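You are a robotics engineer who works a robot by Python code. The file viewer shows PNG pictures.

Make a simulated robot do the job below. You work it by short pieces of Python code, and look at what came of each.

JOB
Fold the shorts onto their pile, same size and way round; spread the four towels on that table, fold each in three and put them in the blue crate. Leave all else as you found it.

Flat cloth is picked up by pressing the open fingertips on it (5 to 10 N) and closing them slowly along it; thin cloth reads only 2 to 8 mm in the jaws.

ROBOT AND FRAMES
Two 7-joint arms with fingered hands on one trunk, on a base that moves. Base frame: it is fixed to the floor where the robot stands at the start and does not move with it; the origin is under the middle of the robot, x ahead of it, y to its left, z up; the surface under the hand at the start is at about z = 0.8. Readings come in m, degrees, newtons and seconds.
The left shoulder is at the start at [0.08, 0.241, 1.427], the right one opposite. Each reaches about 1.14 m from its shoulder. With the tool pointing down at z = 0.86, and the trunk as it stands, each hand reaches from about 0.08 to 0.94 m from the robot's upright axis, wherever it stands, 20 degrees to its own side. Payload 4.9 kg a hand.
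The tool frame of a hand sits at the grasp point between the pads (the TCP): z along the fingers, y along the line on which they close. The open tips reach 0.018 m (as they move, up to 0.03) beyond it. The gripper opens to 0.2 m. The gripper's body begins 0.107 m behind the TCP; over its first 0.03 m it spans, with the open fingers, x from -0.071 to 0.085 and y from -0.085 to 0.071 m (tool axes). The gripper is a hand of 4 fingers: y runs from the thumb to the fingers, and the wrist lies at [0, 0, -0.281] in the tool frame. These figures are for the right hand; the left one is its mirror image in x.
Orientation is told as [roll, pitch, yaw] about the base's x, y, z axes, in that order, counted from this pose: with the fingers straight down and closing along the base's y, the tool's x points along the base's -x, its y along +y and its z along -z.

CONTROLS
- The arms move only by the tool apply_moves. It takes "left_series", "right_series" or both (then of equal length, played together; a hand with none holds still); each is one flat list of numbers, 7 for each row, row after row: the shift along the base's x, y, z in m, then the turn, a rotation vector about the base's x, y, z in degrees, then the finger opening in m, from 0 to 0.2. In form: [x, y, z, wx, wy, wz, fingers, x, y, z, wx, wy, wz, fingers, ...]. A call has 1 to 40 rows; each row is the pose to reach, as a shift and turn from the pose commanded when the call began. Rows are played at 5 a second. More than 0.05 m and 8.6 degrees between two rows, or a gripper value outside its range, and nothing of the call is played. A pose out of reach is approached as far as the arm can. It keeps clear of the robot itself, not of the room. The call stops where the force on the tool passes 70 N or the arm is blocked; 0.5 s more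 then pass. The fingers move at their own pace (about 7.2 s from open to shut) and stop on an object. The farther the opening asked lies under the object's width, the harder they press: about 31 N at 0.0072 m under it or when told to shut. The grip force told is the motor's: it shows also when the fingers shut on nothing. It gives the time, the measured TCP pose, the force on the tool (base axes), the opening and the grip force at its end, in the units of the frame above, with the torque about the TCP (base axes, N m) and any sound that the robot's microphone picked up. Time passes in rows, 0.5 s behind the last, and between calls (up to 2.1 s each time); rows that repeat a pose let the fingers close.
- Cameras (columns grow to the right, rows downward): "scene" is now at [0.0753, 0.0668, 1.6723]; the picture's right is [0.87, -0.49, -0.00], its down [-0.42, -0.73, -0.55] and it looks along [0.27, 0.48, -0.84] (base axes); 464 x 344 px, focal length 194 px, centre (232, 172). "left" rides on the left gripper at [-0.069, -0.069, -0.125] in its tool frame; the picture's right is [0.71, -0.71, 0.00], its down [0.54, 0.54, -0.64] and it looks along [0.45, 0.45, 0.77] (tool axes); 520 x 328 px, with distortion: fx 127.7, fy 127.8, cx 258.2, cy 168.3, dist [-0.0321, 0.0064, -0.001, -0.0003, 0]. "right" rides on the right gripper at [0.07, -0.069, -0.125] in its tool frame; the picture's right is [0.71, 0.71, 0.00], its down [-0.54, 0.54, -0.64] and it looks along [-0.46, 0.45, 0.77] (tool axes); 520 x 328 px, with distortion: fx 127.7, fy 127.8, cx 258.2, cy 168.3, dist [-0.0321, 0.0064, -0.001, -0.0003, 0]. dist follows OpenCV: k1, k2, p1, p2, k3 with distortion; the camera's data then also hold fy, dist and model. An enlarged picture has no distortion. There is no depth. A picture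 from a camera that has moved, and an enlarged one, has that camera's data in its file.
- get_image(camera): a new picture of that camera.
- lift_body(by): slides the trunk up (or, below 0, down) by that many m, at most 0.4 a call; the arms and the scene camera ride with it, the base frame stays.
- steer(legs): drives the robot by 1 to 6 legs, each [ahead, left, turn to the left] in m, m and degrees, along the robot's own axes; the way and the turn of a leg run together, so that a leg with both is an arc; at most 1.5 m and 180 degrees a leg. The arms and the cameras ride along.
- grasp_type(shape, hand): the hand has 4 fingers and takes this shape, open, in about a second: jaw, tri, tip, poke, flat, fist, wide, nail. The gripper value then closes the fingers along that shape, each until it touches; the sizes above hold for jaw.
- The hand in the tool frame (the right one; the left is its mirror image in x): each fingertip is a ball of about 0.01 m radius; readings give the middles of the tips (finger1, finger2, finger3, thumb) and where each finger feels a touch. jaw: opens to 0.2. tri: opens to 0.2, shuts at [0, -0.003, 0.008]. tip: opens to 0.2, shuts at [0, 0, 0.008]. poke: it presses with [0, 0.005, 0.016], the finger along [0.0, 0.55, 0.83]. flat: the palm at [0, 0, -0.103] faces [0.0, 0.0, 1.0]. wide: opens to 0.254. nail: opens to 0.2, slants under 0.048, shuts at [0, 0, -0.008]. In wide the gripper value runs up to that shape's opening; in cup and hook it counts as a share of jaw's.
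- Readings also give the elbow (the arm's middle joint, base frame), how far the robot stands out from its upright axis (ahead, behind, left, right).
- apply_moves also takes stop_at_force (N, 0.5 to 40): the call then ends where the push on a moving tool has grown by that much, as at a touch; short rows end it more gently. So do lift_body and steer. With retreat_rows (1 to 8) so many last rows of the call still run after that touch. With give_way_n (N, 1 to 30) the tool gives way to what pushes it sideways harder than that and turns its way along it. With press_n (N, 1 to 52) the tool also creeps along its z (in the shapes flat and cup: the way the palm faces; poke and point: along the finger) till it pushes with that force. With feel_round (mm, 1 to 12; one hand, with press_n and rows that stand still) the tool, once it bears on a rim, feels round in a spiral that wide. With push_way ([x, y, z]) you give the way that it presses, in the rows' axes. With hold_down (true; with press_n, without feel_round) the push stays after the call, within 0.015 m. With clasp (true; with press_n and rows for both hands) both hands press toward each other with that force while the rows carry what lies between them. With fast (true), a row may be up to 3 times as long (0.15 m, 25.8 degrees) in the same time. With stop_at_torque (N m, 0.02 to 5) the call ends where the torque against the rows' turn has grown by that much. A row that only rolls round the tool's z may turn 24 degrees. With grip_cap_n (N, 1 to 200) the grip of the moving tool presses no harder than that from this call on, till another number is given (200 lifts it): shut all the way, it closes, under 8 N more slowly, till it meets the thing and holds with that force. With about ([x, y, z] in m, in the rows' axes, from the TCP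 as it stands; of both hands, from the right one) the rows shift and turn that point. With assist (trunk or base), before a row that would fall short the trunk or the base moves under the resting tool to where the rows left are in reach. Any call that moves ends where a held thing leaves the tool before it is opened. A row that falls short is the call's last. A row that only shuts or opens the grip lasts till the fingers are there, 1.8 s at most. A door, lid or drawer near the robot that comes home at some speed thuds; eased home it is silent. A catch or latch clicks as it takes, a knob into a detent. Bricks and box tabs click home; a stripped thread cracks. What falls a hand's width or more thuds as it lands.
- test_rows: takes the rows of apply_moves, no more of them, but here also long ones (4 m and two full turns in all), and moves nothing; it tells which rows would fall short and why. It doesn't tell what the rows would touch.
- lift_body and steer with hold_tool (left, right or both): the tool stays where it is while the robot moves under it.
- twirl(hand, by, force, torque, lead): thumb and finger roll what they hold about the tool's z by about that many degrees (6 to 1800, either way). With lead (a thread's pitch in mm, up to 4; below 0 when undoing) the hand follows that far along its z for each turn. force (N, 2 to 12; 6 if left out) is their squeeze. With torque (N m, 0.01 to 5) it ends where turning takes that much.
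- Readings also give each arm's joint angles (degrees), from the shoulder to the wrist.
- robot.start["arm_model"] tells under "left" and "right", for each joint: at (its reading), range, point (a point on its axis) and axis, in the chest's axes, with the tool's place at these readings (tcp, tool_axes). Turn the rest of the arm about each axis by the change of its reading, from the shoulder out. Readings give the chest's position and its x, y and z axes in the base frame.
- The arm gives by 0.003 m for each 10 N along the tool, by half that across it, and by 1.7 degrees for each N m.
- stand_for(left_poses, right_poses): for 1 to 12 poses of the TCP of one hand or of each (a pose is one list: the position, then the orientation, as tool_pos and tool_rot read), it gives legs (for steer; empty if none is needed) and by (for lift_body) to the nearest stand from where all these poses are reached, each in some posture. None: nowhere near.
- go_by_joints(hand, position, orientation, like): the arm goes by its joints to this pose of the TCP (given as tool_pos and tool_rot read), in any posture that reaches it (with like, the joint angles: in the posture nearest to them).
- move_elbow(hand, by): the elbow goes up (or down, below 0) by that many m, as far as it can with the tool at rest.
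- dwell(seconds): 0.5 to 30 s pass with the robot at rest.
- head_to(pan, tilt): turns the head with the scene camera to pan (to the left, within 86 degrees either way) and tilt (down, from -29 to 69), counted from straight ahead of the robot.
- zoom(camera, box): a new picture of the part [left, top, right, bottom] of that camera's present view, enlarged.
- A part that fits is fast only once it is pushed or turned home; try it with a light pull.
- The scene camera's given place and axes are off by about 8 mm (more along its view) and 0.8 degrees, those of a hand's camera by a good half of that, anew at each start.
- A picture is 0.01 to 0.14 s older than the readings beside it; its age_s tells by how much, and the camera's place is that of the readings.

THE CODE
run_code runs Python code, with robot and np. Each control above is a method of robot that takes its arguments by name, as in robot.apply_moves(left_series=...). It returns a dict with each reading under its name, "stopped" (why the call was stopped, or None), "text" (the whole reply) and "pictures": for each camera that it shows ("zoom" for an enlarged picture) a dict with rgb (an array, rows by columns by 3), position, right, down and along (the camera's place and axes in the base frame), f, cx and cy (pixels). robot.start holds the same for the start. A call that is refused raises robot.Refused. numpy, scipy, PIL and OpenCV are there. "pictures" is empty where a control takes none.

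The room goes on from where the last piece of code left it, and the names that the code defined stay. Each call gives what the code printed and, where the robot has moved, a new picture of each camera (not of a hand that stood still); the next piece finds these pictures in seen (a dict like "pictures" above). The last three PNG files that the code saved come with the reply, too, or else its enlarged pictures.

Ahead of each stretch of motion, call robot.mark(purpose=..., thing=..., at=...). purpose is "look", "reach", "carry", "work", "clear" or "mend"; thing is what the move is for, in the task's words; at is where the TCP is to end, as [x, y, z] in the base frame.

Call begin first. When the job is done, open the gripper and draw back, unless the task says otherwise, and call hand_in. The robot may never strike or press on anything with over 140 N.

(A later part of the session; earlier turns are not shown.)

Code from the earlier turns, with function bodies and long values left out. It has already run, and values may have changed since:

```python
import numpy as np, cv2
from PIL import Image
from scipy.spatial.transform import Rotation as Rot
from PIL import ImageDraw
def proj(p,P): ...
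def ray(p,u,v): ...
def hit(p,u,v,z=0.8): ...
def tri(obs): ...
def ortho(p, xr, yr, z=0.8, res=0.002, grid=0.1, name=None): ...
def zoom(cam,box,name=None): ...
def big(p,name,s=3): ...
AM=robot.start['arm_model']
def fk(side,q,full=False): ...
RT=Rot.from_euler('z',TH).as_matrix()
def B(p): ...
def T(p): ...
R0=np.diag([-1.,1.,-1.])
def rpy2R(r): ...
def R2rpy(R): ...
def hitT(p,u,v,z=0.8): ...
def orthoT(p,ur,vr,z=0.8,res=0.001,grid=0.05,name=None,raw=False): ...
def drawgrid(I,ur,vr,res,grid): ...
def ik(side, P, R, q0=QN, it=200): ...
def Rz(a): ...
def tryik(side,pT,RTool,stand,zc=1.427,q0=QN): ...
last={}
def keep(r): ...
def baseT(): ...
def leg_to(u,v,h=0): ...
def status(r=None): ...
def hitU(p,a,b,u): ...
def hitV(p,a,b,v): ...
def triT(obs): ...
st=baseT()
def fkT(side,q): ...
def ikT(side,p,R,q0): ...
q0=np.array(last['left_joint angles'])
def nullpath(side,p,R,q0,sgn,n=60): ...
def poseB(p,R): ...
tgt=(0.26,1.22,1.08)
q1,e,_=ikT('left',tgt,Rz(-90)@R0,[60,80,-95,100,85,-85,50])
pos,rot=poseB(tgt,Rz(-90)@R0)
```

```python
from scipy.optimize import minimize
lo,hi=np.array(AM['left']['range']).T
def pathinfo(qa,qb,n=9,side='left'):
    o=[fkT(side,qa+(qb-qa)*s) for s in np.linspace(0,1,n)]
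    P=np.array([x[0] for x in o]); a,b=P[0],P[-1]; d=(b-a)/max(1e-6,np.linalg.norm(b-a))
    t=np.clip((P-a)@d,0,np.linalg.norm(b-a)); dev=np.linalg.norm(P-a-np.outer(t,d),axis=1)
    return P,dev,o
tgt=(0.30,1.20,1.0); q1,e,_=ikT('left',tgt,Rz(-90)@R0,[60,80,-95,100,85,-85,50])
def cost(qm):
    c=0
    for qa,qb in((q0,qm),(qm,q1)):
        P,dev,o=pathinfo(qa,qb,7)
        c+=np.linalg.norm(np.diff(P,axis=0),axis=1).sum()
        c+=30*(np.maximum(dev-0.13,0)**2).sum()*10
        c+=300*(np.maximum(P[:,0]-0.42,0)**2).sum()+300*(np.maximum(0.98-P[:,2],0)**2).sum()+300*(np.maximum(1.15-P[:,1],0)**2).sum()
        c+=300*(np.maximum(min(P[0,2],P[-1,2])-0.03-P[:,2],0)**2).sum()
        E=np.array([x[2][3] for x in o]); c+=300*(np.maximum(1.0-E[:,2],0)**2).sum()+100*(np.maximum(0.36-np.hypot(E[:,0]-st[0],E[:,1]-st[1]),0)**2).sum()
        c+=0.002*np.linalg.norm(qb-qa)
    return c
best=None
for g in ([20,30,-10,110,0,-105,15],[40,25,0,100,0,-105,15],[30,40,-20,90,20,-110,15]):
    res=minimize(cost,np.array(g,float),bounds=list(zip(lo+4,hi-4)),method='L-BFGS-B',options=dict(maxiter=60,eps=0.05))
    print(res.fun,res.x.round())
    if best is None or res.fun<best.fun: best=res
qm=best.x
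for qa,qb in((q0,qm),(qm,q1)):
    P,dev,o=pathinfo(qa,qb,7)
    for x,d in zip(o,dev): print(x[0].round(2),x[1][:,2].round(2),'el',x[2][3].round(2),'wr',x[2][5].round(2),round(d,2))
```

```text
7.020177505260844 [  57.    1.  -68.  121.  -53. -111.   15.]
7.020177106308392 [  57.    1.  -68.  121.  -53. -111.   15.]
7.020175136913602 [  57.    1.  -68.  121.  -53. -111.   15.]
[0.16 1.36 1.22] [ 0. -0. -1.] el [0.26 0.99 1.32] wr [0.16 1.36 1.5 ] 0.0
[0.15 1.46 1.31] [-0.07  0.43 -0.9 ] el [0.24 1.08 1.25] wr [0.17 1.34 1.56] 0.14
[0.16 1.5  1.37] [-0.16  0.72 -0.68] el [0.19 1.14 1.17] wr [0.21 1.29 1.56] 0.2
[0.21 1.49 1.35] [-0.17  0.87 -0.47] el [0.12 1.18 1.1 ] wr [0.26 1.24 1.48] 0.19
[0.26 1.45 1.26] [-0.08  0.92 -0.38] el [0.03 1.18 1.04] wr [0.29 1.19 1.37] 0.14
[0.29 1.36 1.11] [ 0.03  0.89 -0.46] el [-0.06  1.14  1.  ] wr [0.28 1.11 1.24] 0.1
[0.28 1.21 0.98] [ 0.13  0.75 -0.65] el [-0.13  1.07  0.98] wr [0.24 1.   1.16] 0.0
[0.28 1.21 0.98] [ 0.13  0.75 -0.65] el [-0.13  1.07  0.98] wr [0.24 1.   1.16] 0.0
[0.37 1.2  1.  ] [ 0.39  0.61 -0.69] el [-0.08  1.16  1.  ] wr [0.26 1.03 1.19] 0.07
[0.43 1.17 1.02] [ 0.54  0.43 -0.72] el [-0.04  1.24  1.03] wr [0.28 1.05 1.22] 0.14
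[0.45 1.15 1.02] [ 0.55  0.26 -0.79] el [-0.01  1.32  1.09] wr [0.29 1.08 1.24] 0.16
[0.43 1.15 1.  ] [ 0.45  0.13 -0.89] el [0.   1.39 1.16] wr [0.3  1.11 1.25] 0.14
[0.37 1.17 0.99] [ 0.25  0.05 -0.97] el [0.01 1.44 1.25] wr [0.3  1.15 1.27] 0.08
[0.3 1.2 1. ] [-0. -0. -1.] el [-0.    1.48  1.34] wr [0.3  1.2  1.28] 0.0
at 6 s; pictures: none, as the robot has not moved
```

```python
def cost2(x):
    qm,q1=x[:7],x[7:]; c=0
    P1,R1,pts=fkT('left',q1)
    c+=3*np.sum(Rot.from_matrix(R1@(Rz(-90)@R0).T).as_rotvec()**2)+5*np.sum((P1-np.array([0.33,1.17,0.98]))**2)+20*max(0,1.15-pts[3][2])**2+20*max(0,1.3-pts[3][1])**2
    for qa,qb in((q0,qm),(qm,q1)):
        P,dev,o=pathinfo(qa,qb,7)
        c+=0.5*np.linalg.norm(np.diff(P,axis=0),axis=1).sum()
        c+=3000*(np.maximum(dev-0.16,0)**2).sum()
        c+=1000*(np.maximum(P[:,0]-0.41,0)**2).sum()+1000*(np.maximum(0.97-P[:,2],0)**2).sum()+300*(np.maximum(1.15-P[:,1],0)**2).sum()
        c+=1000*(np.maximum(min(P[0,2],P[-1,2])-0.03-P[:,2],0)**2).sum()
        E=np.array([x[2][3] for x in o]); c+=100*(np.maximum(0.98-E[:,2],0)**2).sum()+100*(np.maximum(0.36-np.hypot(E[:,0]-st[0],E[:,1]-st[1]),0)**2).sum()
    return c
res=minimize(cost2,np.r_[qm,q1],bounds=list(zip(lo+4,hi-4))*2,method='L-BFGS-B',options=dict(maxiter=150,eps=0.03))
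print(res.fun,res.x.round()); qm2,q12=res.x[:7],res.x[7:]
for qa,qb in((q0,qm2),(qm2,q12)):
    P,dev,o=pathinfo(qa,qb,7)
    for x,d in zip(o,dev): print(x[0].round(2),x[1][:,2].round(2),'el',x[2][3].round(2),'wr',x[2][5].round(2),round(d,2))
```

```text
0.48211271721866455 [  36.   12.  -25.  129.  -79. -111.   15.   79.   46.  -80.  115.   50.
 -111.   23.]
[0.16 1.36 1.22] [ 0. -0. -1.] el [0.26 0.99 1.32] wr [0.16 1.36 1.5 ] 0.0
[0.13 1.43 1.27] [-0.11  0.3  -0.95] el [0.24 1.06 1.26] wr [0.16 1.35 1.54] 0.08
[0.11 1.47 1.32] [-0.24  0.54 -0.81] el [0.21 1.11 1.19] wr [0.18 1.32 1.54] 0.14
[0.11 1.49 1.34] [-0.34  0.7  -0.63] el [0.15 1.15 1.13] wr [0.2  1.29 1.51] 0.16
[0.12 1.48 1.32] [-0.38  0.8  -0.46] el [0.09 1.17 1.07] wr [0.23 1.26 1.45] 0.14
[0.14 1.46 1.28] [-0.36  0.87 -0.34] el [0.01 1.16 1.03] wr [0.24 1.22 1.37] 0.09
[0.16 1.42 1.2 ] [-0.29  0.91 -0.31] el [-0.06  1.13  1.  ] wr [0.24 1.17 1.28] 0.0
[0.16 1.42 1.2 ] [-0.29  0.91 -0.31] el [-0.06  1.13  1.  ] wr [0.24 1.17 1.28] 0.0
[0.26 1.42 1.18] [ 0.    0.89 -0.45] el [-0.03  1.17  1.01] wr [0.26 1.17 1.3 ] 0.08
[0.35 1.4  1.15] [ 0.24  0.78 -0.57] el [-0.02  1.21  1.03] wr [0.28 1.18 1.31] 0.14
[0.4  1.36 1.12] [ 0.38  0.61 -0.7 ] el [-0.02  1.25  1.05] wr [0.29 1.19 1.32] 0.16
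[0.41 1.32 1.08] [ 0.39  0.4  -0.83] el [-0.02  1.3   1.07] wr [0.3  1.2  1.31] 0.14
[0.38 1.28 1.02] [ 0.27  0.19 -0.95] el [-0.04  1.34  1.09] wr [0.31 1.23 1.29] 0.08
[0.31 1.25 0.98] [ 0.04 -0.02 -1.  ] el [-0.07  1.38  1.12] wr [0.3  1.26 1.26] 0.0
at 6 s; pictures: none, as the robot has not moved
```

```python
robot.mark(purpose='reach',thing='shorts',at=B(fkT('left',q12)[0]).tolist())
try:
    for q in (qm2,q12):
        P,Rt,_=fkT('left',q); Rt=Rot.from_matrix(Rt).as_matrix()
        pos,rot=poseB(P,Rt)
        r=robot.go_by_joints(hand='left',position=pos,orientation=rot,like=q.tolist()); status(r)
    for h in('left','right'):
        r=robot.grasp_type(shape='tip',hand=h); keep(r); print(r[h+'_fingertips'])
    status()
except robot.Refused as ex: print('refused',ex)
```

```text
refused it found no way there; nothing moved
at 6 s; pictures: scene
```

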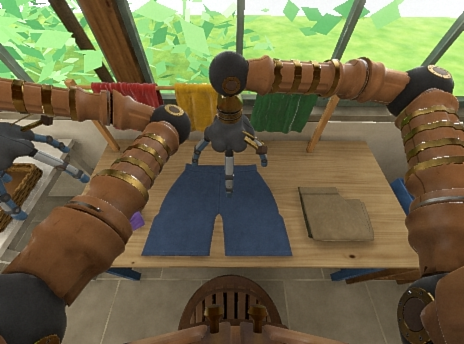

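```python
def curT(s): return T(last[s+'_tool_pos']), RT.T@rpy2R(last[s+'_tool_rot'])
def rowfor(s,p,R,g):
    p0,Rc=curT(s)
    return list(RT@(np.array(p)-p0))+list(np.degrees(RT@Rot.from_matrix(R@Rc.T).as_rotvec()))+[g]
for tg,R in [((0.40,1.12,0.95),Rz(-90)@R0),((0.40,1.12,0.95),Rz(0)@R0),((0.40,1.12,0.95),Rz(90)@R0),(fkT('left',qm2)[0],fkT('left',qm2)[1])]:
    r=robot.test_rows(left_series=[float(x) for x in rowfor('left',tg,R,0.2)]); print(r.keys()); print(r['text'][:900])
```

```text
dict_keys(['stopped', 'text', 'every row is in reach', 'left fingertips at the last pose, as now bent (base frame)', 'pictures'])
every row is in reach
left fingertips at the last pose, as now bent (base frame): [[0.224, 0.769, 0.943], [0.288, 0.911, 0.943], [0.146, 0.975, 0.943], [0.082, 0.833, 0.943]]
dict_keys(['stopped', 'text', 'every row is in reach', 'left fingertips at the last pose, as now bent (base frame)', 'pictures'])
every row is in reach
left fingertips at the last pose, as now bent (base frame): [[0.288, 0.911, 0.943], [0.146, 0.975, 0.943], [0.082, 0.833, 0.943], [0.224, 0.769, 0.943]]
dict_keys(['stopped', 'text', 'every row is in reach', 'left fingertips at the last pose, as now bent (base frame)', 'pictures'])
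every row is in reach
left fingertips at the last pose, as now bent (base frame): [[0.146, 0.975, 0.943], [0.082, 0.833, 0.943], [0.224, 0.769, 0.943], [0.288, 0.911, 0.943]]
dict_keys(['stopped', 'text', 'left hand would fall short', 'left fingertips at the last pose, as now bent (base frame)', 'pictures'])
left hand would fall short: row 1 (row 1: the arm would meet the other arm; short by 0.018 m and 19.0 degrees; another posture of the arm reaches the last pose; with assist the robot looks for a place from which the rows are in reach)
left fingertips at the last pose, as now bent (base frame): [[-0.069, 1.124, 1.149], [-0.133, 1.131, 1.29], [-0.241, 1.028, 1.246], [-0.176, 1.021, 1.105]]
at 6 s; pictures: scene
```

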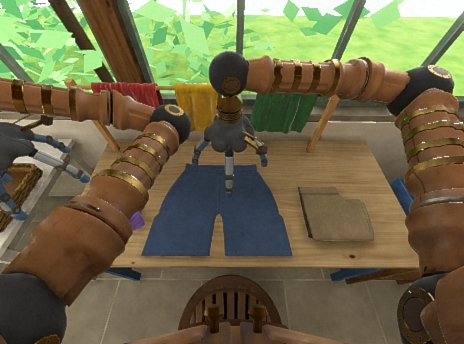

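```python
from scipy.spatial.transform import Slerp
GAP={'left':0.2,'right':0.2}
def Y(yaw,tx=0,ty=0):
    # tool down, turned by yaw, then tilted about table u (tx) and v (ty)
    return Rot.from_euler('xy',[tx,ty],degrees=True).as_matrix()@Rz(yaw)@R0
def seg(s,wps,start=None):
    # wps: list of (n_rows, pos|None, R|None, gap|None); linear in each piece
    p,R=curT(s) if start is None else start[:2]; g=GAP[s] if start is None or len(start)<3 else start[2]; out=[]
    for n,p1,R1,g1 in wps:
        p1=p if p1 is None else np.array(p1,float); R1=R if R1 is None else R1; g1=g if g1 is None else g1
        rv=Rot.from_matrix(R1@R.T).as_rotvec()
        for k in range(1,n+1):
            f=k/n; out.append((p+(p1-p)*f,Rot.from_rotvec(rv*f).as_matrix()@R,g+(g1-g)*f))
        p,R,g=p1,R1,g1
    return out
def smooth(path,it=2,p0=None):
    P=np.array([x[0] for x in path])
    for _ in range(it):
        Q=P.copy(); Q[1:-1]=0.25*P[:-2]+0.5*P[1:-1]+0.25*P[2:]; P=Q
    return [(P[i],path[i][1],path[i][2]) for i in range(len(path))]
def flat(s,path):
    return [float(x) for p,R,g in path for x in rowfor(s,p,R,g)]
def test(L=None,R=None):
    kw={}
    if L: kw['left_series']=flat('left',L)
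    if R: kw['right_series']=flat('right',R)
    t=robot.test_rows(**kw)['text']; ok=t.startswith('every row')
    if not ok: print(t.split('\nleft fingertips')[0].split('\nright fingertips')[0][:900])
    return ok
def go(L=None,R=None,check=True,quiet=False,**kw):
    n=max(len(L or []),len(R or []))
    if L: L=L+[L[-1]]*(n-len(L))
    if R: R=R+[R[-1]]*(n-len(R))
    for i in range(0,n,40):
        l=L[i:i+40] if L else None; r_=R[i:i+40] if R else None
        if check and not test(l,r_): raise RuntimeError('not in reach')
        a=dict(kw)
        if l: a['left_series']=flat('left',l)
        if r_: a['right_series']=flat('right',r_)
        r=robot.apply_moves(**a); keep(r)
        if l: GAP['left']=l[-1][2]
        if r_: GAP['right']=r_[-1][2]
        if r['stopped']: print('STOPPED',r['stopped']); break
    if not quiet: status()
    return r
robot.mark(purpose='reach',thing='shorts',at=B([0.14,0.80,1.03]).tolist())
for h in('left','right'):
    r=robot.grasp_type(shape='tip',hand=h); keep(r); print(r[h+'_fingertips'])
pl,Rl=curT('left')
Lp=seg('left',[(9,pl+[-0.02,0.04,0.0],Y(0,14,5),0.15)])
Rp=seg('right',[(9,(0.14,0.80,1.03),Y(60),0.15)])
r=go(Lp,Rp); print(r['text'])
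```

```text
[[-0.1433, 0.0, -0.0119], [0.0006, 0.1101, 0.0083], [0.1454, -0.0003, -0.012], [-0.0002, -0.1098, 0.0075]]
[[0.1442, -0.0004, -0.0114], [0.0003, 0.1083, 0.0086], [-0.1438, 0.0, -0.0108], [-0.0005, -0.1103, 0.0082]]
t 11.3 stopped None base [-0.252  0.831  0.1  ] chest z 1.4262
left [0.1447 1.3975 1.2171] [14.1  4.9  0.1] F [-1.5 -2.1 -1.3] gap 0.1476 gf 0.1 q [-21, 78, 73, 132, -92, -96, -20] el [0.25 0.95 1.34]
right [0.1391 0.7997 1.0307] [ 0.   0.1 60. ] F [ 0.6 -0.1  1.6] gap 0.1484 gf 0.1 q [31, 81, -104, 138, 73, -87, -42] el [0.22 0.4  1.35]
time: 11.3
left_tool_pos: [-0.1505, 1.0414, 1.2171]
left_tool_rot: [14.1, 4.9, 20.9]
left_force: [-0.7, -2.5, -1.3]
left_torque: [0.53, -0.15, -0.05]
left_finger_gap: 0.1476
left_grasp_force: 0.1
left_shape: tip
left_fingertips: [[-0.1456, 0.0, -0.0131], [-0.0001, 0.085, 0.008], [0.1456, 0.0002, -0.0133], [-0.0002, -0.0847, 0.0075]]
left_joint angles: [-20.7, 77.9, 73.1, 131.9, -91.6, -95.8, -20.0]
left_elbow: [0.109, 0.663, 1.344]
right_tool_pos: [0.0565, 0.4806, 1.0307]
right_tool_rot: [0.0, 0.1, 80.8]
right_force: [0.6, 0.1, 1.6]
right_torque: [0.03, -0.03, 0.18]
right_finger_gap: 0.1484
right_grasp_force: 0.1
right_shape: tip
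right_fingertips: [[0.145, -0.0002, -0.0128], [0.0004, 0.084, 0.0075], [-0.1447, -0.0002, -0.0121], [0.0004, -0.0854, 0.0083]]
right_joint angles: [30.9, 81.1, -104.5, 137.6, 73.2, -87.2, -41.8]
right_elbow: [0.28, 0.134, 1.347]
left joints allow a turn about the tool's z of: [150.0, -190.0]
right joints allow a turn about the tool's z of: [220.0, -130.0]
trunk travel left (down, up): [-0.445, 0.395]
robot x, y, heading: [-0.3204, 0.3707, 20.9]
stands out: [0.58, 0.3, 0.67, 0.51]
chest position: [-0.3148, 0.3722, 1.4262]
chest axes: [[0.9352, 0.354, -0.0044], [-0.354, 0.9352, -0.0002], [0.004, 0.0017, 1.0]]
head pan, tilt: [0.0, 55.0]
at 11 s; pictures: scene, right, left
```

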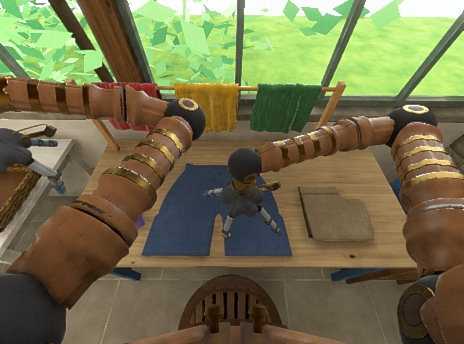

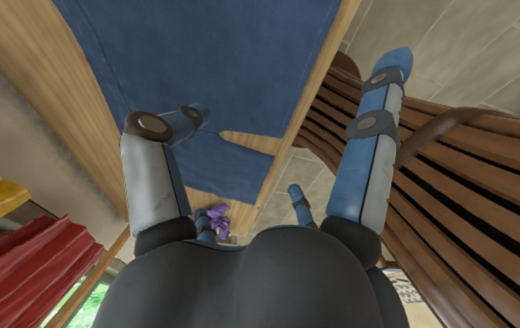

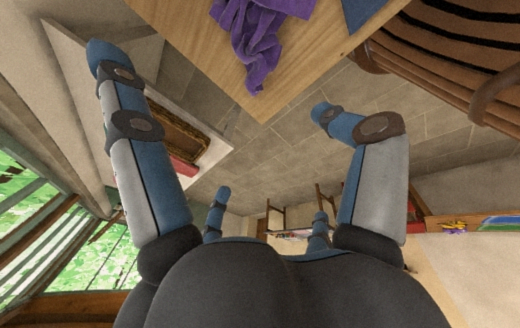

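```python
q0=np.array(last['left_joint angles'])
b2=list(zip(lo+8,hi-8))*2
res=minimize(cost2,np.clip(np.r_[qm2,q12],np.r_[lo,lo]+8,np.r_[hi,hi]-8),bounds=b2,method='L-BFGS-B',options=dict(maxiter=150,eps=0.03))
print(res.fun,res.x.round()); qm2,q12=res.x[:7],res.x[7:]
ok=True
for qa,qb in((q0,qm2),(qm2,q12)):
    P,dev,o=pathinfo(qa,qb,7)
    for x,d in zip(o,dev):
        tips=np.array([x[0]+x[1]@np.array(t) for t in last['left_fingertips']])
        print(x[0].round(2),x[1][:,2].round(2),'el',x[2][3].round(2),'wr',x[2][5].round(2),round(d,2),'umax',tips[:,0].max().round(2),'zmin',tips[:,2].min().round(2))
        ok&=tips[:,0].max()<0.57 and tips[:,2].min()>0.92
robot.mark(purpose='reach',thing='shorts',at=B(fkT('left',q12)[0]).tolist())
try:
  if ok:
    for q in (qm2,q12):
        P,Rt,_=fkT('left',q); Rt=Rot.from_matrix(Rt).as_matrix()
        pos,rot=poseB(P,Rt)
        r=robot.go_by_joints(hand='left',position=pos,orientation=rot,like=q.tolist()); status(r)
except robot.Refused as ex: print('refused',ex)
```

```text
0.6117322427727676 [  44.   11.  -24.  130.  -87. -107.   15.   79.   47.  -76.  106.   49.
 -107.   14.]
[0.14 1.4  1.22] [-0.08  0.24 -0.97] el [0.25 0.95 1.34] wr [0.16 1.33 1.49] 0.0 umax 0.29 zmin 1.19
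[0.09 1.47 1.3 ] [-0.2   0.49 -0.85] el [0.25 1.03 1.27] wr [0.15 1.34 1.54] 0.06 umax 0.23 zmin 1.25
[0.06 1.51 1.36] [-0.34  0.66 -0.67] el [0.21 1.1  1.2 ] wr [0.15 1.32 1.55] 0.13 umax 0.2 zmin 1.29
[0.05 1.52 1.39] [-0.45  0.76 -0.47] el [0.16 1.16 1.13] wr [0.18 1.3  1.52] 0.16 umax 0.19 zmin 1.31
[0.06 1.51 1.38] [-0.51  0.81 -0.3 ] el [0.08 1.18 1.08] wr [0.2  1.29 1.46] 0.15 umax 0.19 zmin 1.29
[0.07 1.5  1.32] [-0.51  0.84 -0.2 ] el [0.   1.18 1.03] wr [0.21 1.26 1.38] 0.09 umax 0.2 zmin 1.24
[0.07 1.47 1.24] [-0.48  0.86 -0.18] el [-0.07  1.14  1.  ] wr [0.21 1.23 1.29] 0.0 umax 0.2 zmin 1.16
[0.07 1.47 1.24] [-0.48  0.86 -0.18] el [-0.07  1.14  1.  ] wr [0.21 1.23 1.29] 0.0 umax 0.2 zmin 1.16
[0.2  1.49 1.2 ] [-0.17  0.92 -0.34] el [-0.05  1.18  1.01] wr [0.24 1.23 1.3 ] 0.09 umax 0.33 zmin 1.13
[0.3  1.48 1.17] [ 0.12  0.86 -0.49] el [-0.04  1.22  1.03] wr [0.27 1.24 1.31] 0.14 umax 0.42 zmin 1.1
[0.38 1.44 1.12] [ 0.3   0.7  -0.65] el [-0.03  1.27  1.05] wr [0.29 1.25 1.31] 0.16 umax 0.47 zmin 1.06
[0.41 1.39 1.07] [ 0.35  0.47 -0.81] el [-0.03  1.31  1.07] wr [0.31 1.26 1.3 ] 0.14 umax 0.49 zmin 1.02
[0.4  1.35 1.01] [ 0.27  0.23 -0.94] el [-0.05  1.35  1.1 ] wr [0.32 1.29 1.28] 0.08 umax 0.48 zmin 0.98
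[0.34 1.31 0.97] [ 0.07 -0.02 -1.  ] el [-0.07  1.39  1.13] wr [0.32 1.32 1.25] 0.0 umax 0.43 zmin 0.96
refused it found no way there; nothing moved
at 11 s; pictures: scene
```

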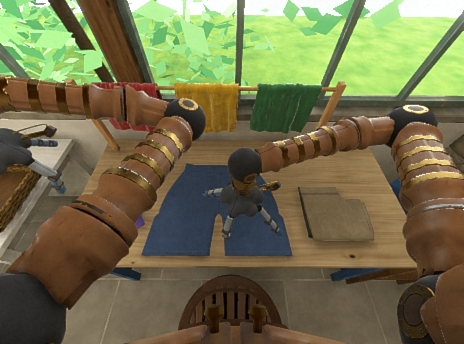

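```python
cands=[]
for j2min,j6max in((30,100),(42,100),(35,85)):
    l2=np.r_[lo,lo]+8; h2=np.r_[hi,hi]-8; l2[1]=j2min; l2[5]=-j6max; l2[12]=-102; h2[2]=0
    res=minimize(cost2,np.clip(np.r_[qm2,q12],l2,h2),bounds=list(zip(l2,h2)),method='L-BFGS-B',options=dict(maxiter=150,eps=0.03))
    print(res.fun,res.x.round()); a,b=res.x[:7],res.x[7:]; cands.append((a,b))
    for qa,qb in((q0,a),(a,b)):
        P,dev,o=pathinfo(qa,qb,5)
        for x,d in zip(o,dev):
            tips=np.array([x[0]+x[1]@np.array(t) for t in last['left_fingertips']])
            print('  ',x[0].round(2),x[1][:,2].round(2),'el',x[2][3].round(2),round(d,2),'umax',tips[:,0].max().round(2),'zmin',tips[:,2].min().round(2))
```

```text
0.7262957229636977 [  50.   31.  -31.  110.  -83. -100.   15.   87.   48.  -83.  113.   49.
 -102.   16.]
   [0.14 1.4  1.22] [-0.08  0.24 -0.97] el [0.25 0.95 1.34] 0.0 umax 0.29 zmin 1.19
   [0.11 1.52 1.37] [-0.21  0.62 -0.75] el [0.25 1.08 1.27] 0.1 umax 0.25 zmin 1.31
   [0.11 1.56 1.46] [-0.39  0.82 -0.43] el [0.2  1.18 1.2 ] 0.16 umax 0.25 zmin 1.39
   [0.16 1.57 1.46] [-0.46  0.88 -0.12] el [0.11 1.25 1.12] 0.13 umax 0.29 zmin 1.37
   [0.21 1.57 1.34] [-0.42  0.91  0.05] el [0.01 1.26 1.06] 0.0 umax 0.33 zmin 1.26
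   [0.21 1.57 1.34] [-0.42  0.91  0.05] el [0.01 1.26 1.06] 0.0 umax 0.33 zmin 1.26
   [0.32 1.58 1.27] [-0.01  0.97 -0.22] el [-0.01  1.3   1.08] 0.11 umax 0.44 zmin 1.19
   [0.4  1.53 1.17] [ 0.3   0.8  -0.53] el [-0.03  1.34  1.09] 0.16 umax 0.49 zmin 1.1
   [0.4  1.43 1.06] [ 0.36  0.44 -0.83] el [-0.07  1.37  1.11] 0.12 umax 0.48 zmin 1.01
   [0.31 1.32 0.97] [ 0.15 -0.01 -0.99] el [-0.12  1.4   1.13] 0.0 umax 0.4 zmin 0.95
0.6534528143919281 [  34.   42.    0.   52. -116. -100.   15.   87.   51.  -88.  116.   55.
 -102.   24.]
   [0.14 1.4  1.22] [-0.08  0.24 -0.97] el [0.25 0.95 1.34] 0.0 umax 0.29 zmin 1.19
   [0.17 1.51 1.32] [-0.34  0.48 -0.81] el [0.25 1.05 1.29] 0.1 umax 0.31 zmin 1.27
   [0.21 1.58 1.37] [-0.63  0.62 -0.48] el [0.23 1.14 1.23] 0.15 umax 0.33 zmin 1.29
   [0.25 1.63 1.34] [-0.77  0.64 -0.02] el [0.17 1.21 1.18] 0.12 umax 0.32 zmin 1.23
   [0.26 1.66 1.23] [-0.66  0.61  0.43] el [0.1  1.26 1.12] 0.0 umax 0.31 zmin 1.1
   [0.26 1.66 1.23] [-0.66  0.61  0.43] el [0.1  1.26 1.12] 0.0 umax 0.31 zmin 1.1
   [0.26 1.72 1.21] [-0.58  0.81 -0.06] el [0.07 1.31 1.13] 0.06 umax 0.35 zmin 1.1
   [0.36 1.69 1.17] [-0.14  0.88 -0.45] el [0.02 1.36 1.14] 0.12 umax 0.47 zmin 1.08
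   [0.41 1.53 1.07] [ 0.23  0.57 -0.79] el [-0.04  1.39  1.15] 0.15 umax 0.49 zmin 1.02
   [0.29 1.28 0.97] [ 0.08 -0.04 -1.  ] el [-0.11  1.42  1.15] 0.0 umax 0.38 zmin 0.95
0.7563313964902165 [  42.   37.  -14.   89.  -87.  -85.   15.   99.   50.  -96.  127.   52.
 -102.   24.]
   [0.14 1.4  1.22] [-0.08  0.24 -0.97] el [0.25 0.95 1.34] 0.0 umax 0.29 zmin 1.19
   [0.14 1.53 1.35] [-0.23  0.61 -0.76] el [0.25 1.06 1.28] 0.1 umax 0.28 zmin 1.29
   [0.16 1.6  1.45] [-0.41  0.81 -0.43] el [0.21 1.16 1.22] 0.16 umax 0.3 zmin 1.37
   [0.22 1.64 1.45] [-0.47  0.88 -0.08] el [0.14 1.23 1.15] 0.13 umax 0.34 zmin 1.37
   [0.27 1.67 1.33] [-0.41  0.9   0.15] el [0.06 1.26 1.09] 0.0 umax 0.37 zmin 1.24
   [0.27 1.67 1.33] [-0.41  0.9   0.15] el [0.06 1.26 1.09] 0.0 umax 0.37 zmin 1.24
   [0.34 1.67 1.31] [-0.04  0.99 -0.12] el [0.02 1.32 1.11] 0.08 umax 0.47 zmin 1.23
   [0.41 1.59 1.23] [ 0.33  0.85 -0.41] el [-0.03  1.36  1.12] 0.15 umax 0.51 zmin 1.16
   [0.39 1.45 1.09] [ 0.43  0.48 -0.77] el [-0.1   1.4   1.13] 0.14 umax 0.46 zmin 1.04
   [0.23 1.28 0.97] [ 0.12 -0.02 -0.99] el [-0.18  1.41  1.14] 0.0 umax 0.31 zmin 0.95
at 11 s; pictures: none, as the robot has not moved
```

```python
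def gbj(side,q):
    P,Rt,_=fkT(side,q); Rt=Rot.from_matrix(Rt).as_matrix()
    pos,rot=poseB(P,Rt)
    try:
        r=robot.go_by_joints(hand=side,position=pos,orientation=rot,like=[float(x) for x in q]); status(r); return True
    except robot.Refused as ex: print('refused',np.round(q),ex); return False
for a,b in (cands[0],cands[2]):
    if gbj('left',a):
        gbj('left',b); break
```

```text
t 16.1 stopped None base [-0.252  0.831  0.1  ] chest z 1.4266
left [0.2092 1.5684 1.3356] [93.3 28.7 26.3] F [-1.9  0.7 -0.2] gap 0.149 gf 0.1 q [-26, 85, 99, 110, -9, 31, -101] el [0.24 0.91 1.38]
right [0.1391 0.7997 1.0306] [ 0.   0.1 60. ] F [ 0.7 -0.2  0.2] gap 0.1501 gf 0.0 q [31, 81, -105, 138, 73, -87, -42] el [0.22 0.4  1.35]
t 28.9 stopped None base [-0.252  0.831  0.1  ] chest z 1.4272
left [0.3147 1.3209 0.9701] [  8.3  -0.2 -90.1] F [-1.3  1.6 -0.9] gap 0.149 gf 0.1 q [88, 46, -82, 114, 48, -104, 15] el [-0.12  1.39  1.12]
right [0.1391 0.8006 1.0307] [ 0.   0.2 60. ] F [0.  0.9 0.7] gap 0.1501 gf 0.1 q [31, 81, -105, 138, 73, -87, -42] el [0.22 0.4  1.35]
at 29 s; pictures: scene, left
```

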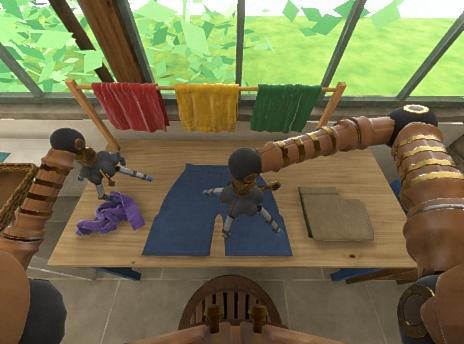

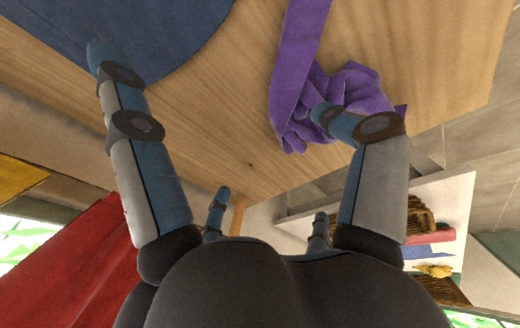

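```python
Zr0=zoom('scene',[55,65,350,150]); big(Zr0,'a.png',3)
Lp0=seen['left']
Zq=zoom('left',[230,0,440,170]); orthoT(Zq,(0,0.5),(1.1,1.65),z=0.81,res=0.0007,name='b.png')
Zf=zoom('scene',[185,140,305,245]); I=Image.fromarray(Zf['rgb']).resize((464*2,344*2),Image.LANCZOS); D=ImageDraw.Draw(I)
def tipsB(s): return np.array(last[s+'_tool_pos'])+np.array(last[s+'_fingertips'])@rpy2R(last[s+'_tool_rot']).T
for uv in proj(Zf,tipsB('right'))*2: D.ellipse([uv[0]-3,uv[1]-3,uv[0]+3,uv[1]+3],outline='red')
I.save('c.png')
```

```text
at 29 s; pictures: a.png, b.png, c.png
```

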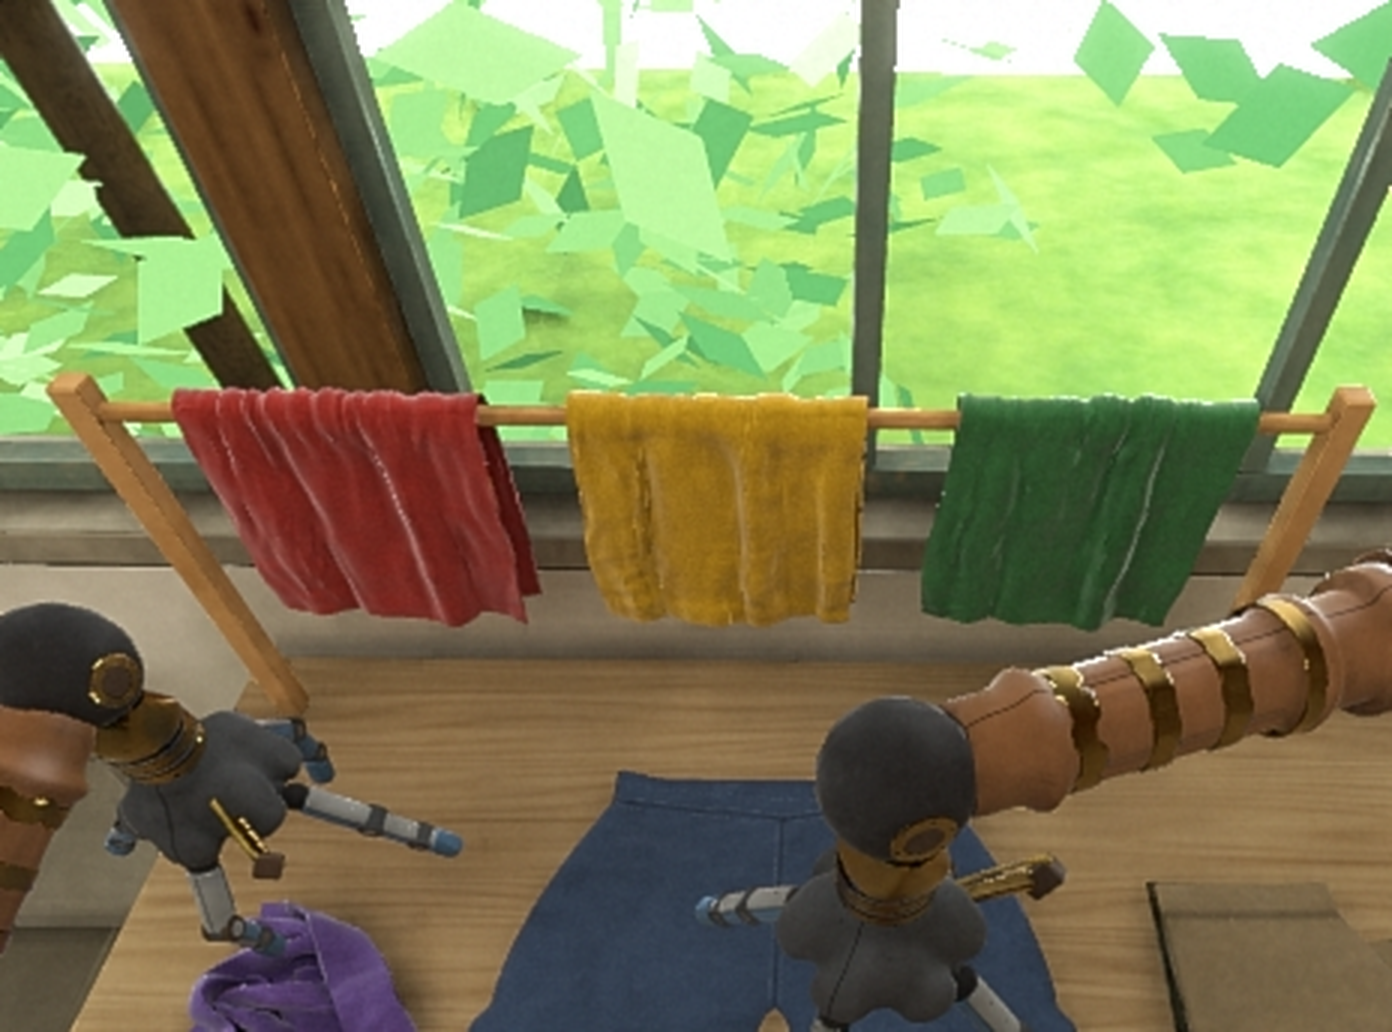

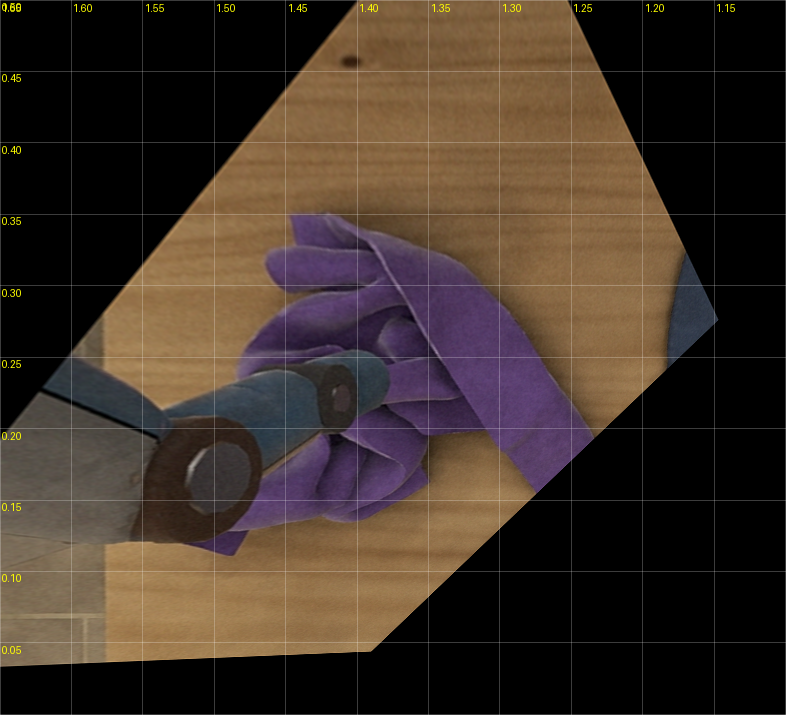

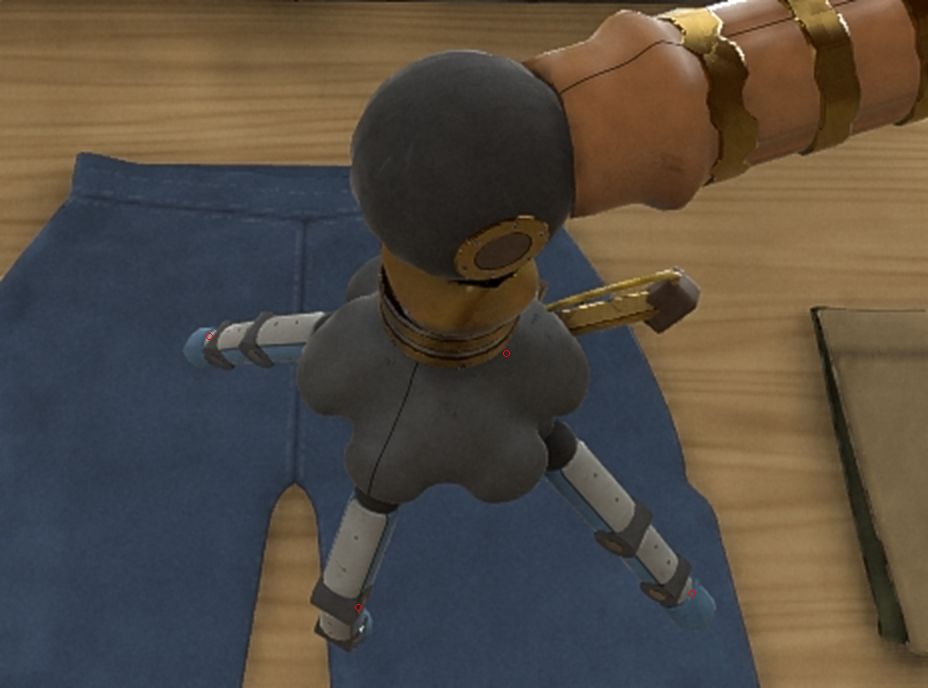

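```python
robot.mark(purpose='reach',thing='shorts',at=B([0.475,1.075,0.85]).tolist())
Lp=smooth(seg('left',[(12,(0.44,1.10,0.93),Y(-90),0.08),(7,(0.475,1.075,0.855),Y(-90),0.04)]))
Rp=smooth(seg('right',[(12,(0.085,1.16,0.95),Y(90),0.08),(7,(0.075,1.193,0.855),Y(90),0.04)]))
r=go(Lp,Rp)
def overlay(p,name,s=2,pts=None,z=0.795):
    I=Image.fromarray(p['rgb']).resize((p['rgb'].shape[1]*s,p['rgb'].shape[0]*s),Image.LANCZOS); D=ImageDraw.Draw(I)
    for h in('left','right'):
        t=tipsB(h); 
        for uv in proj(p,t)*s:
            if np.isfinite(uv).all(): D.ellipse([uv[0]-3,uv[1]-3,uv[0]+3,uv[1]+3],outline='red')
        t2=t[[1,3]].copy(); t2[:,2]=z
        for uv in proj(p,t2)*s:
            if np.isfinite(uv).all(): D.ellipse([uv[0]-3,uv[1]-3,uv[0]+3,uv[1]+3],outline='yellow')
    if name: I.save(name)
    return I
ZL=zoom('left',[160,60,360,220]); overlay(ZL,'a.png'); ZR=zoom('right',[160,60,360,220]); overlay(ZR,'b.png')
```

```text
t 34.3 stopped None base [-0.252  0.831  0.1  ] chest z 1.4261
left [0.4754 1.0753 0.8549] [  0.   -0.1 -89.7] F [-0.7 -0.4 -0.5] gap 0.0395 gf 0.1 q [44, 55, -85, 82, 54, -89, 37] el [0.12 1.29 1.17]
right [0.0746 1.1925 0.8551] [ 0.2 -0.1 89.9] F [ 0.8  1.1 -0.1] gap 0.0412 gf 0.0 q [-26, 69, -102, 81, 70, -75, -68] el [0.18 0.81 1.26]
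at 34 s; pictures: scene, right, left, a.png, b.png
```

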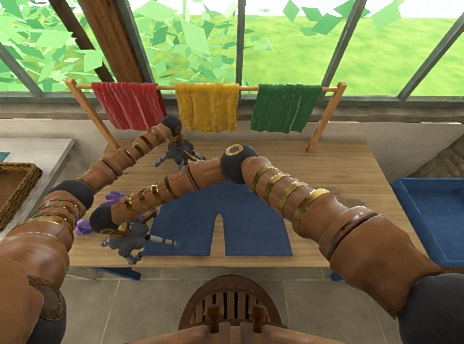

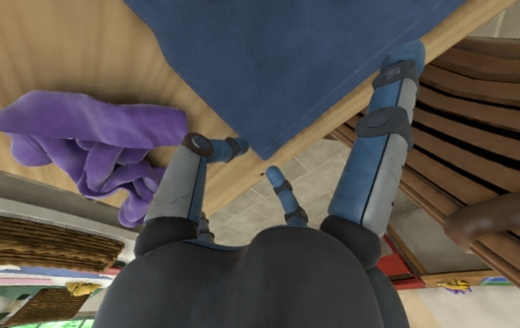

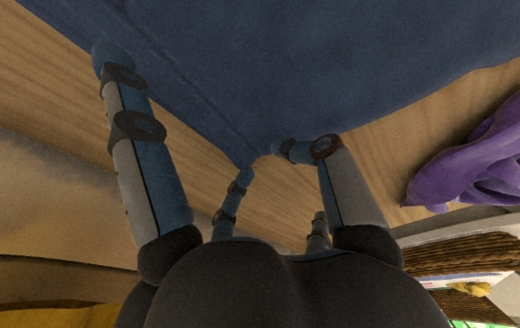

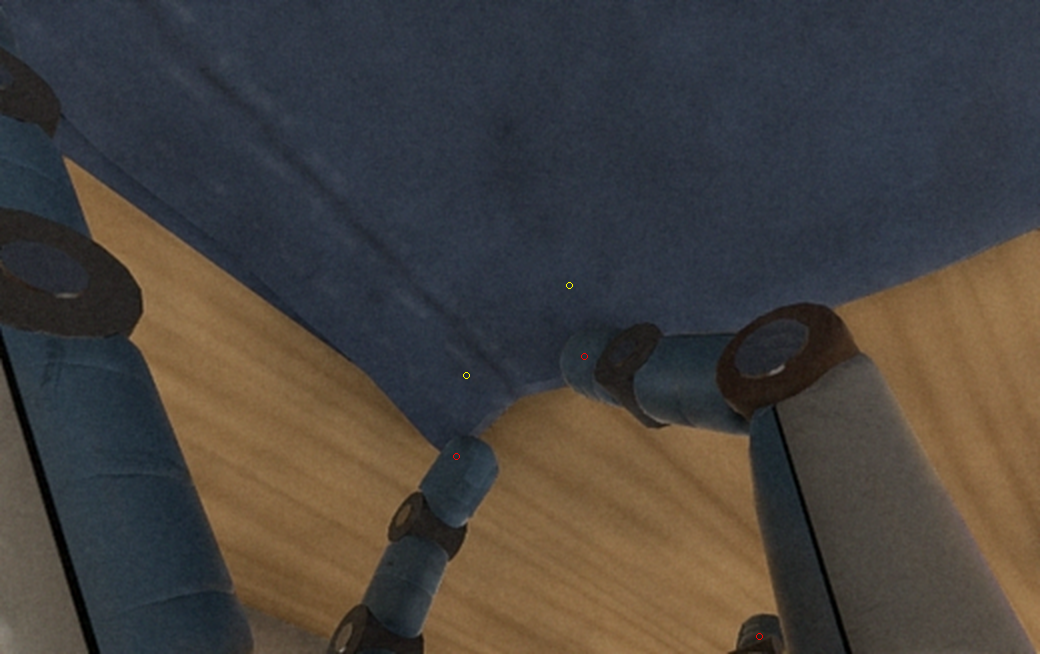

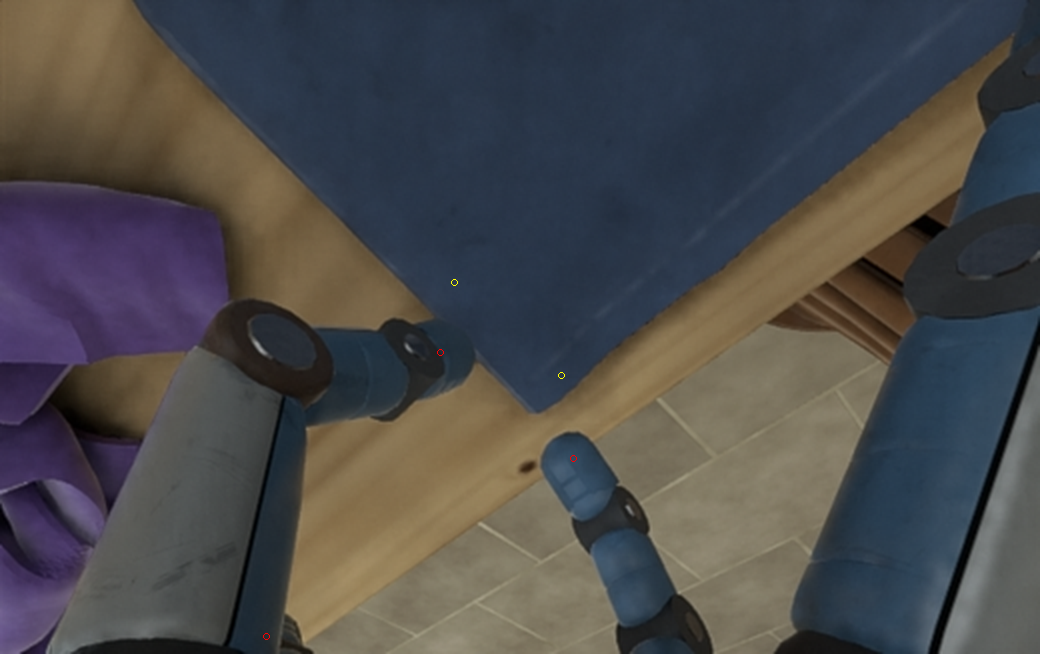

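```python
r=go(seg('left',[(3,(0.480,1.080,0.830),Y(-90),0.04)]),seg('right',[(3,(0.081,1.195,0.830),Y(90),0.04)]),quiet=True)
def hold(s,n,g=None): return seg(s,[(n,None,None,g)])
r=go(hold('left',9),hold('right',9),press_n=7); print(r['text'])
```

```text
t 37.7 stopped None base [-0.252  0.831  0.1  ] chest z 1.4263
left [0.48   1.0794 0.8217] [  0.2  -0.1 -90.1] F [0.5 0.5 6.4] gap 0.0398 gf 0.0 q [43, 53, -86, 78, 53, -86, 35] el [0.12 1.28 1.16]
right [0.0808 1.1951 0.8208] [ 0.4 -0.1 89.9] F [-2.  -1.8 10.4] gap 0.0375 gf 0.1 q [-27, 66, -102, 76, 69, -73, -71] el [0.17 0.81 1.24]
time: 37.7
left_tool_pos: [0.2759, 0.8631, 0.8217]
left_tool_rot: [0.2, -0.1, -69.3]
left_force: [0.3, 0.6, 6.4]
left_mean force: [-0.27, 0.21, 2.5]
left_torque: [0.11, -0.16, 0.27]
left_finger_gap: 0.0398
left_grasp_force: 0.0
left_shape: tip
left_fingertips: [[-0.1439, -0.0002, -0.0107], [0.0003, 0.0287, 0.0081], [0.1466, -0.0001, -0.0137], [0.0, -0.0293, 0.0084]]
left_joint angles: [42.8, 52.9, -85.6, 77.5, 52.7, -85.7, 34.6]
left_elbow: [-0.134, 0.926, 1.159]
right_tool_pos: [-0.1384, 0.8295, 0.8208]
right_tool_rot: [0.4, -0.1, 110.7]
right_force: [-1.2, -2.4, 10.4]
right_mean force: [0.05, -0.28, 3.96]
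right_torque: [0.21, -0.15, 0.21]
right_finger_gap: 0.0375
right_grasp_force: 0.1
right_shape: tip
right_fingertips: [[0.1456, 0.0005, -0.013], [-0.0005, 0.0284, 0.0079], [-0.146, -0.0003, -0.0131], [0.0, -0.0288, 0.0084]]
right_joint angles: [-27.2, 66.1, -102.4, 76.0, 69.0, -72.9, -71.0]
right_elbow: [0.081, 0.501, 1.237]
left joints allow a turn about the tool's z of: [210.0, -10.0]
right joints allow a turn about the tool's z of: [270.0, -100.0]
trunk travel left (down, up): [-0.445, 0.395]
robot x, y, heading: [-0.3204, 0.3707, 20.9]
stands out: [0.81, 0.3, 0.55, 0.34]
chest position: [-0.3168, 0.3743, 1.4263]
chest axes: [[0.9352, 0.354, -0.0036], [-0.3541, 0.9352, -0.002], [0.0026, 0.0031, 1.0]]
head pan, tilt: [0.0, 55.0]
at 38 s; pictures: scene, right, left
```

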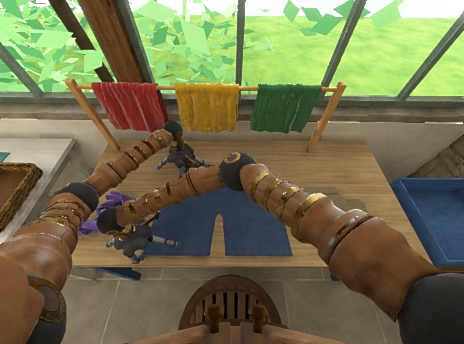

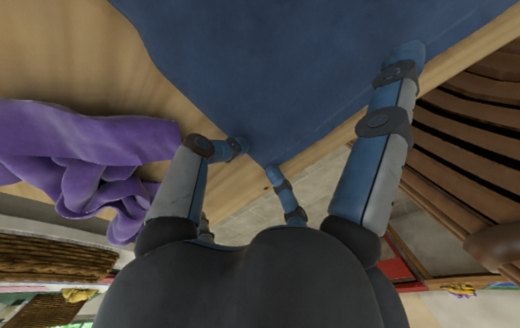

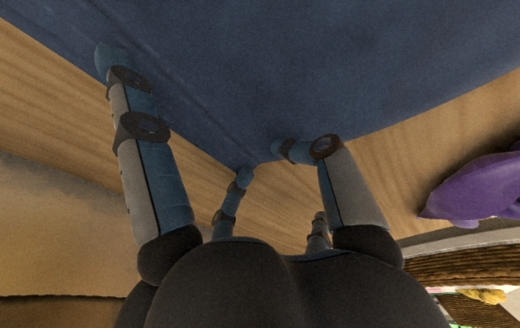

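```python
robot.mark(purpose='work',thing='shorts',at=B([0.48,1.07,0.87]).tolist())
def closing(s,n=10,m=3,g=0.0): return seg(s,[(n,None,None,g),(m,None,None,g)])
r=go(closing('left'),closing('right'),press_n=7); print([l for l in r['text'].split('\n') if 'touch' in l or 'fingertips' in l])
ZL=zoom('left',[190,100,330,200]); ZR=zoom('right',[190,100,330,200])
def tile(ps,name,cols=2,s=1.5):
    ims=[Image.fromarray(p['rgb']) if isinstance(p,dict) else p for p in ps]
    ims=[i.resize((int(i.width*s),int(i.height*s)),Image.LANCZOS) for i in ims]
    w=max(i.width for i in ims);h=max(i.height for i in ims); W=Image.new('RGB',(w*cols,h*((len(ims)+cols-1)//cols)))
    for k,i in enumerate(ims): W.paste(i,((k%cols)*w,(k//cols)*h))
    W.save(name)
if last['left_finger_gap']>0.0008 and last['right_finger_gap']>0.0008:
    pl=curT('left')[0];pr=curT('right')[0]
    r=go(seg('left',[(4,pl+[0,-0.008,0.05],None,0)]),seg('right',[(4,pr+[0,-0.008,0.05],None,0)]))
tile([ZL,ZR,zoom('left',[160,60,360,220]),zoom('right',[160,60,360,220])],'a.png')
```

```text
STOPPED stopped in row 1 (left hand): the held thing left the tool; the commanded pose is now the measured one
t 38.9 stopped stopped in row 1 (left hand): the held thing left the tool; the commanded pose is now the measured one base [-0.252  0.831  0.1  ] chest z 1.4262
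left [0.4799 1.0792 0.8201] [  0.   -0.1 -90.1] F [-0.2  0.6  4.9] gap 0.0347 gf 0.1 q [43, 53, -86, 77, 53, -86, 34] el [0.12 1.28 1.16]
right [0.0805 1.1951 0.8186] [ 0.2 -0.1 89.9] F [0.2 2.9 1.5] gap 0.0316 gf 6.2 q [-27, 66, -103, 76, 69, -73, -71] el [0.17 0.81 1.24]
['left_fingertips: [[-0.1448, -0.0004, -0.0117], [0.0003, 0.023, 0.0062], [0.1466, -0.0001, -0.0137], [0.0007, -0.0252, 0.0058]]', 'right_fingertips: [[0.1277, 0.0002, -0.0015], [-0.0007, 0.0169, 0.0044], [-0.1282, -0.0001, -0.0014], [-0.0004, -0.0201, 0.0047]]']
STOPPED stopped in row 3 (right hand): the held thing left the tool; the commanded pose is now the measured one
t 40.0 stopped stopped in row 3 (right hand): the held thing left the tool; the commanded pose is now the measured one base [-0.252  0.831  0.1  ] chest z 1.4261
left [0.4794 1.0748 0.8472] [  0.   -0.1 -90.1] F [-1.5  0.6 -1. ] gap 0.0364 gf 0.0 q [43, 54, -84, 80, 53, -89, 36] el [0.12 1.29 1.16]
right [0.0807 1.1903 0.8476] [ 0.1 -0.2 89.9] F [0.1 1.2 0.4] gap 0.0104 gf 0.0 q [-26, 68, -102, 80, 69, -75, -69] el [0.18 0.8  1.25]
at 40 s; pictures: scene, right, left, a.png
```

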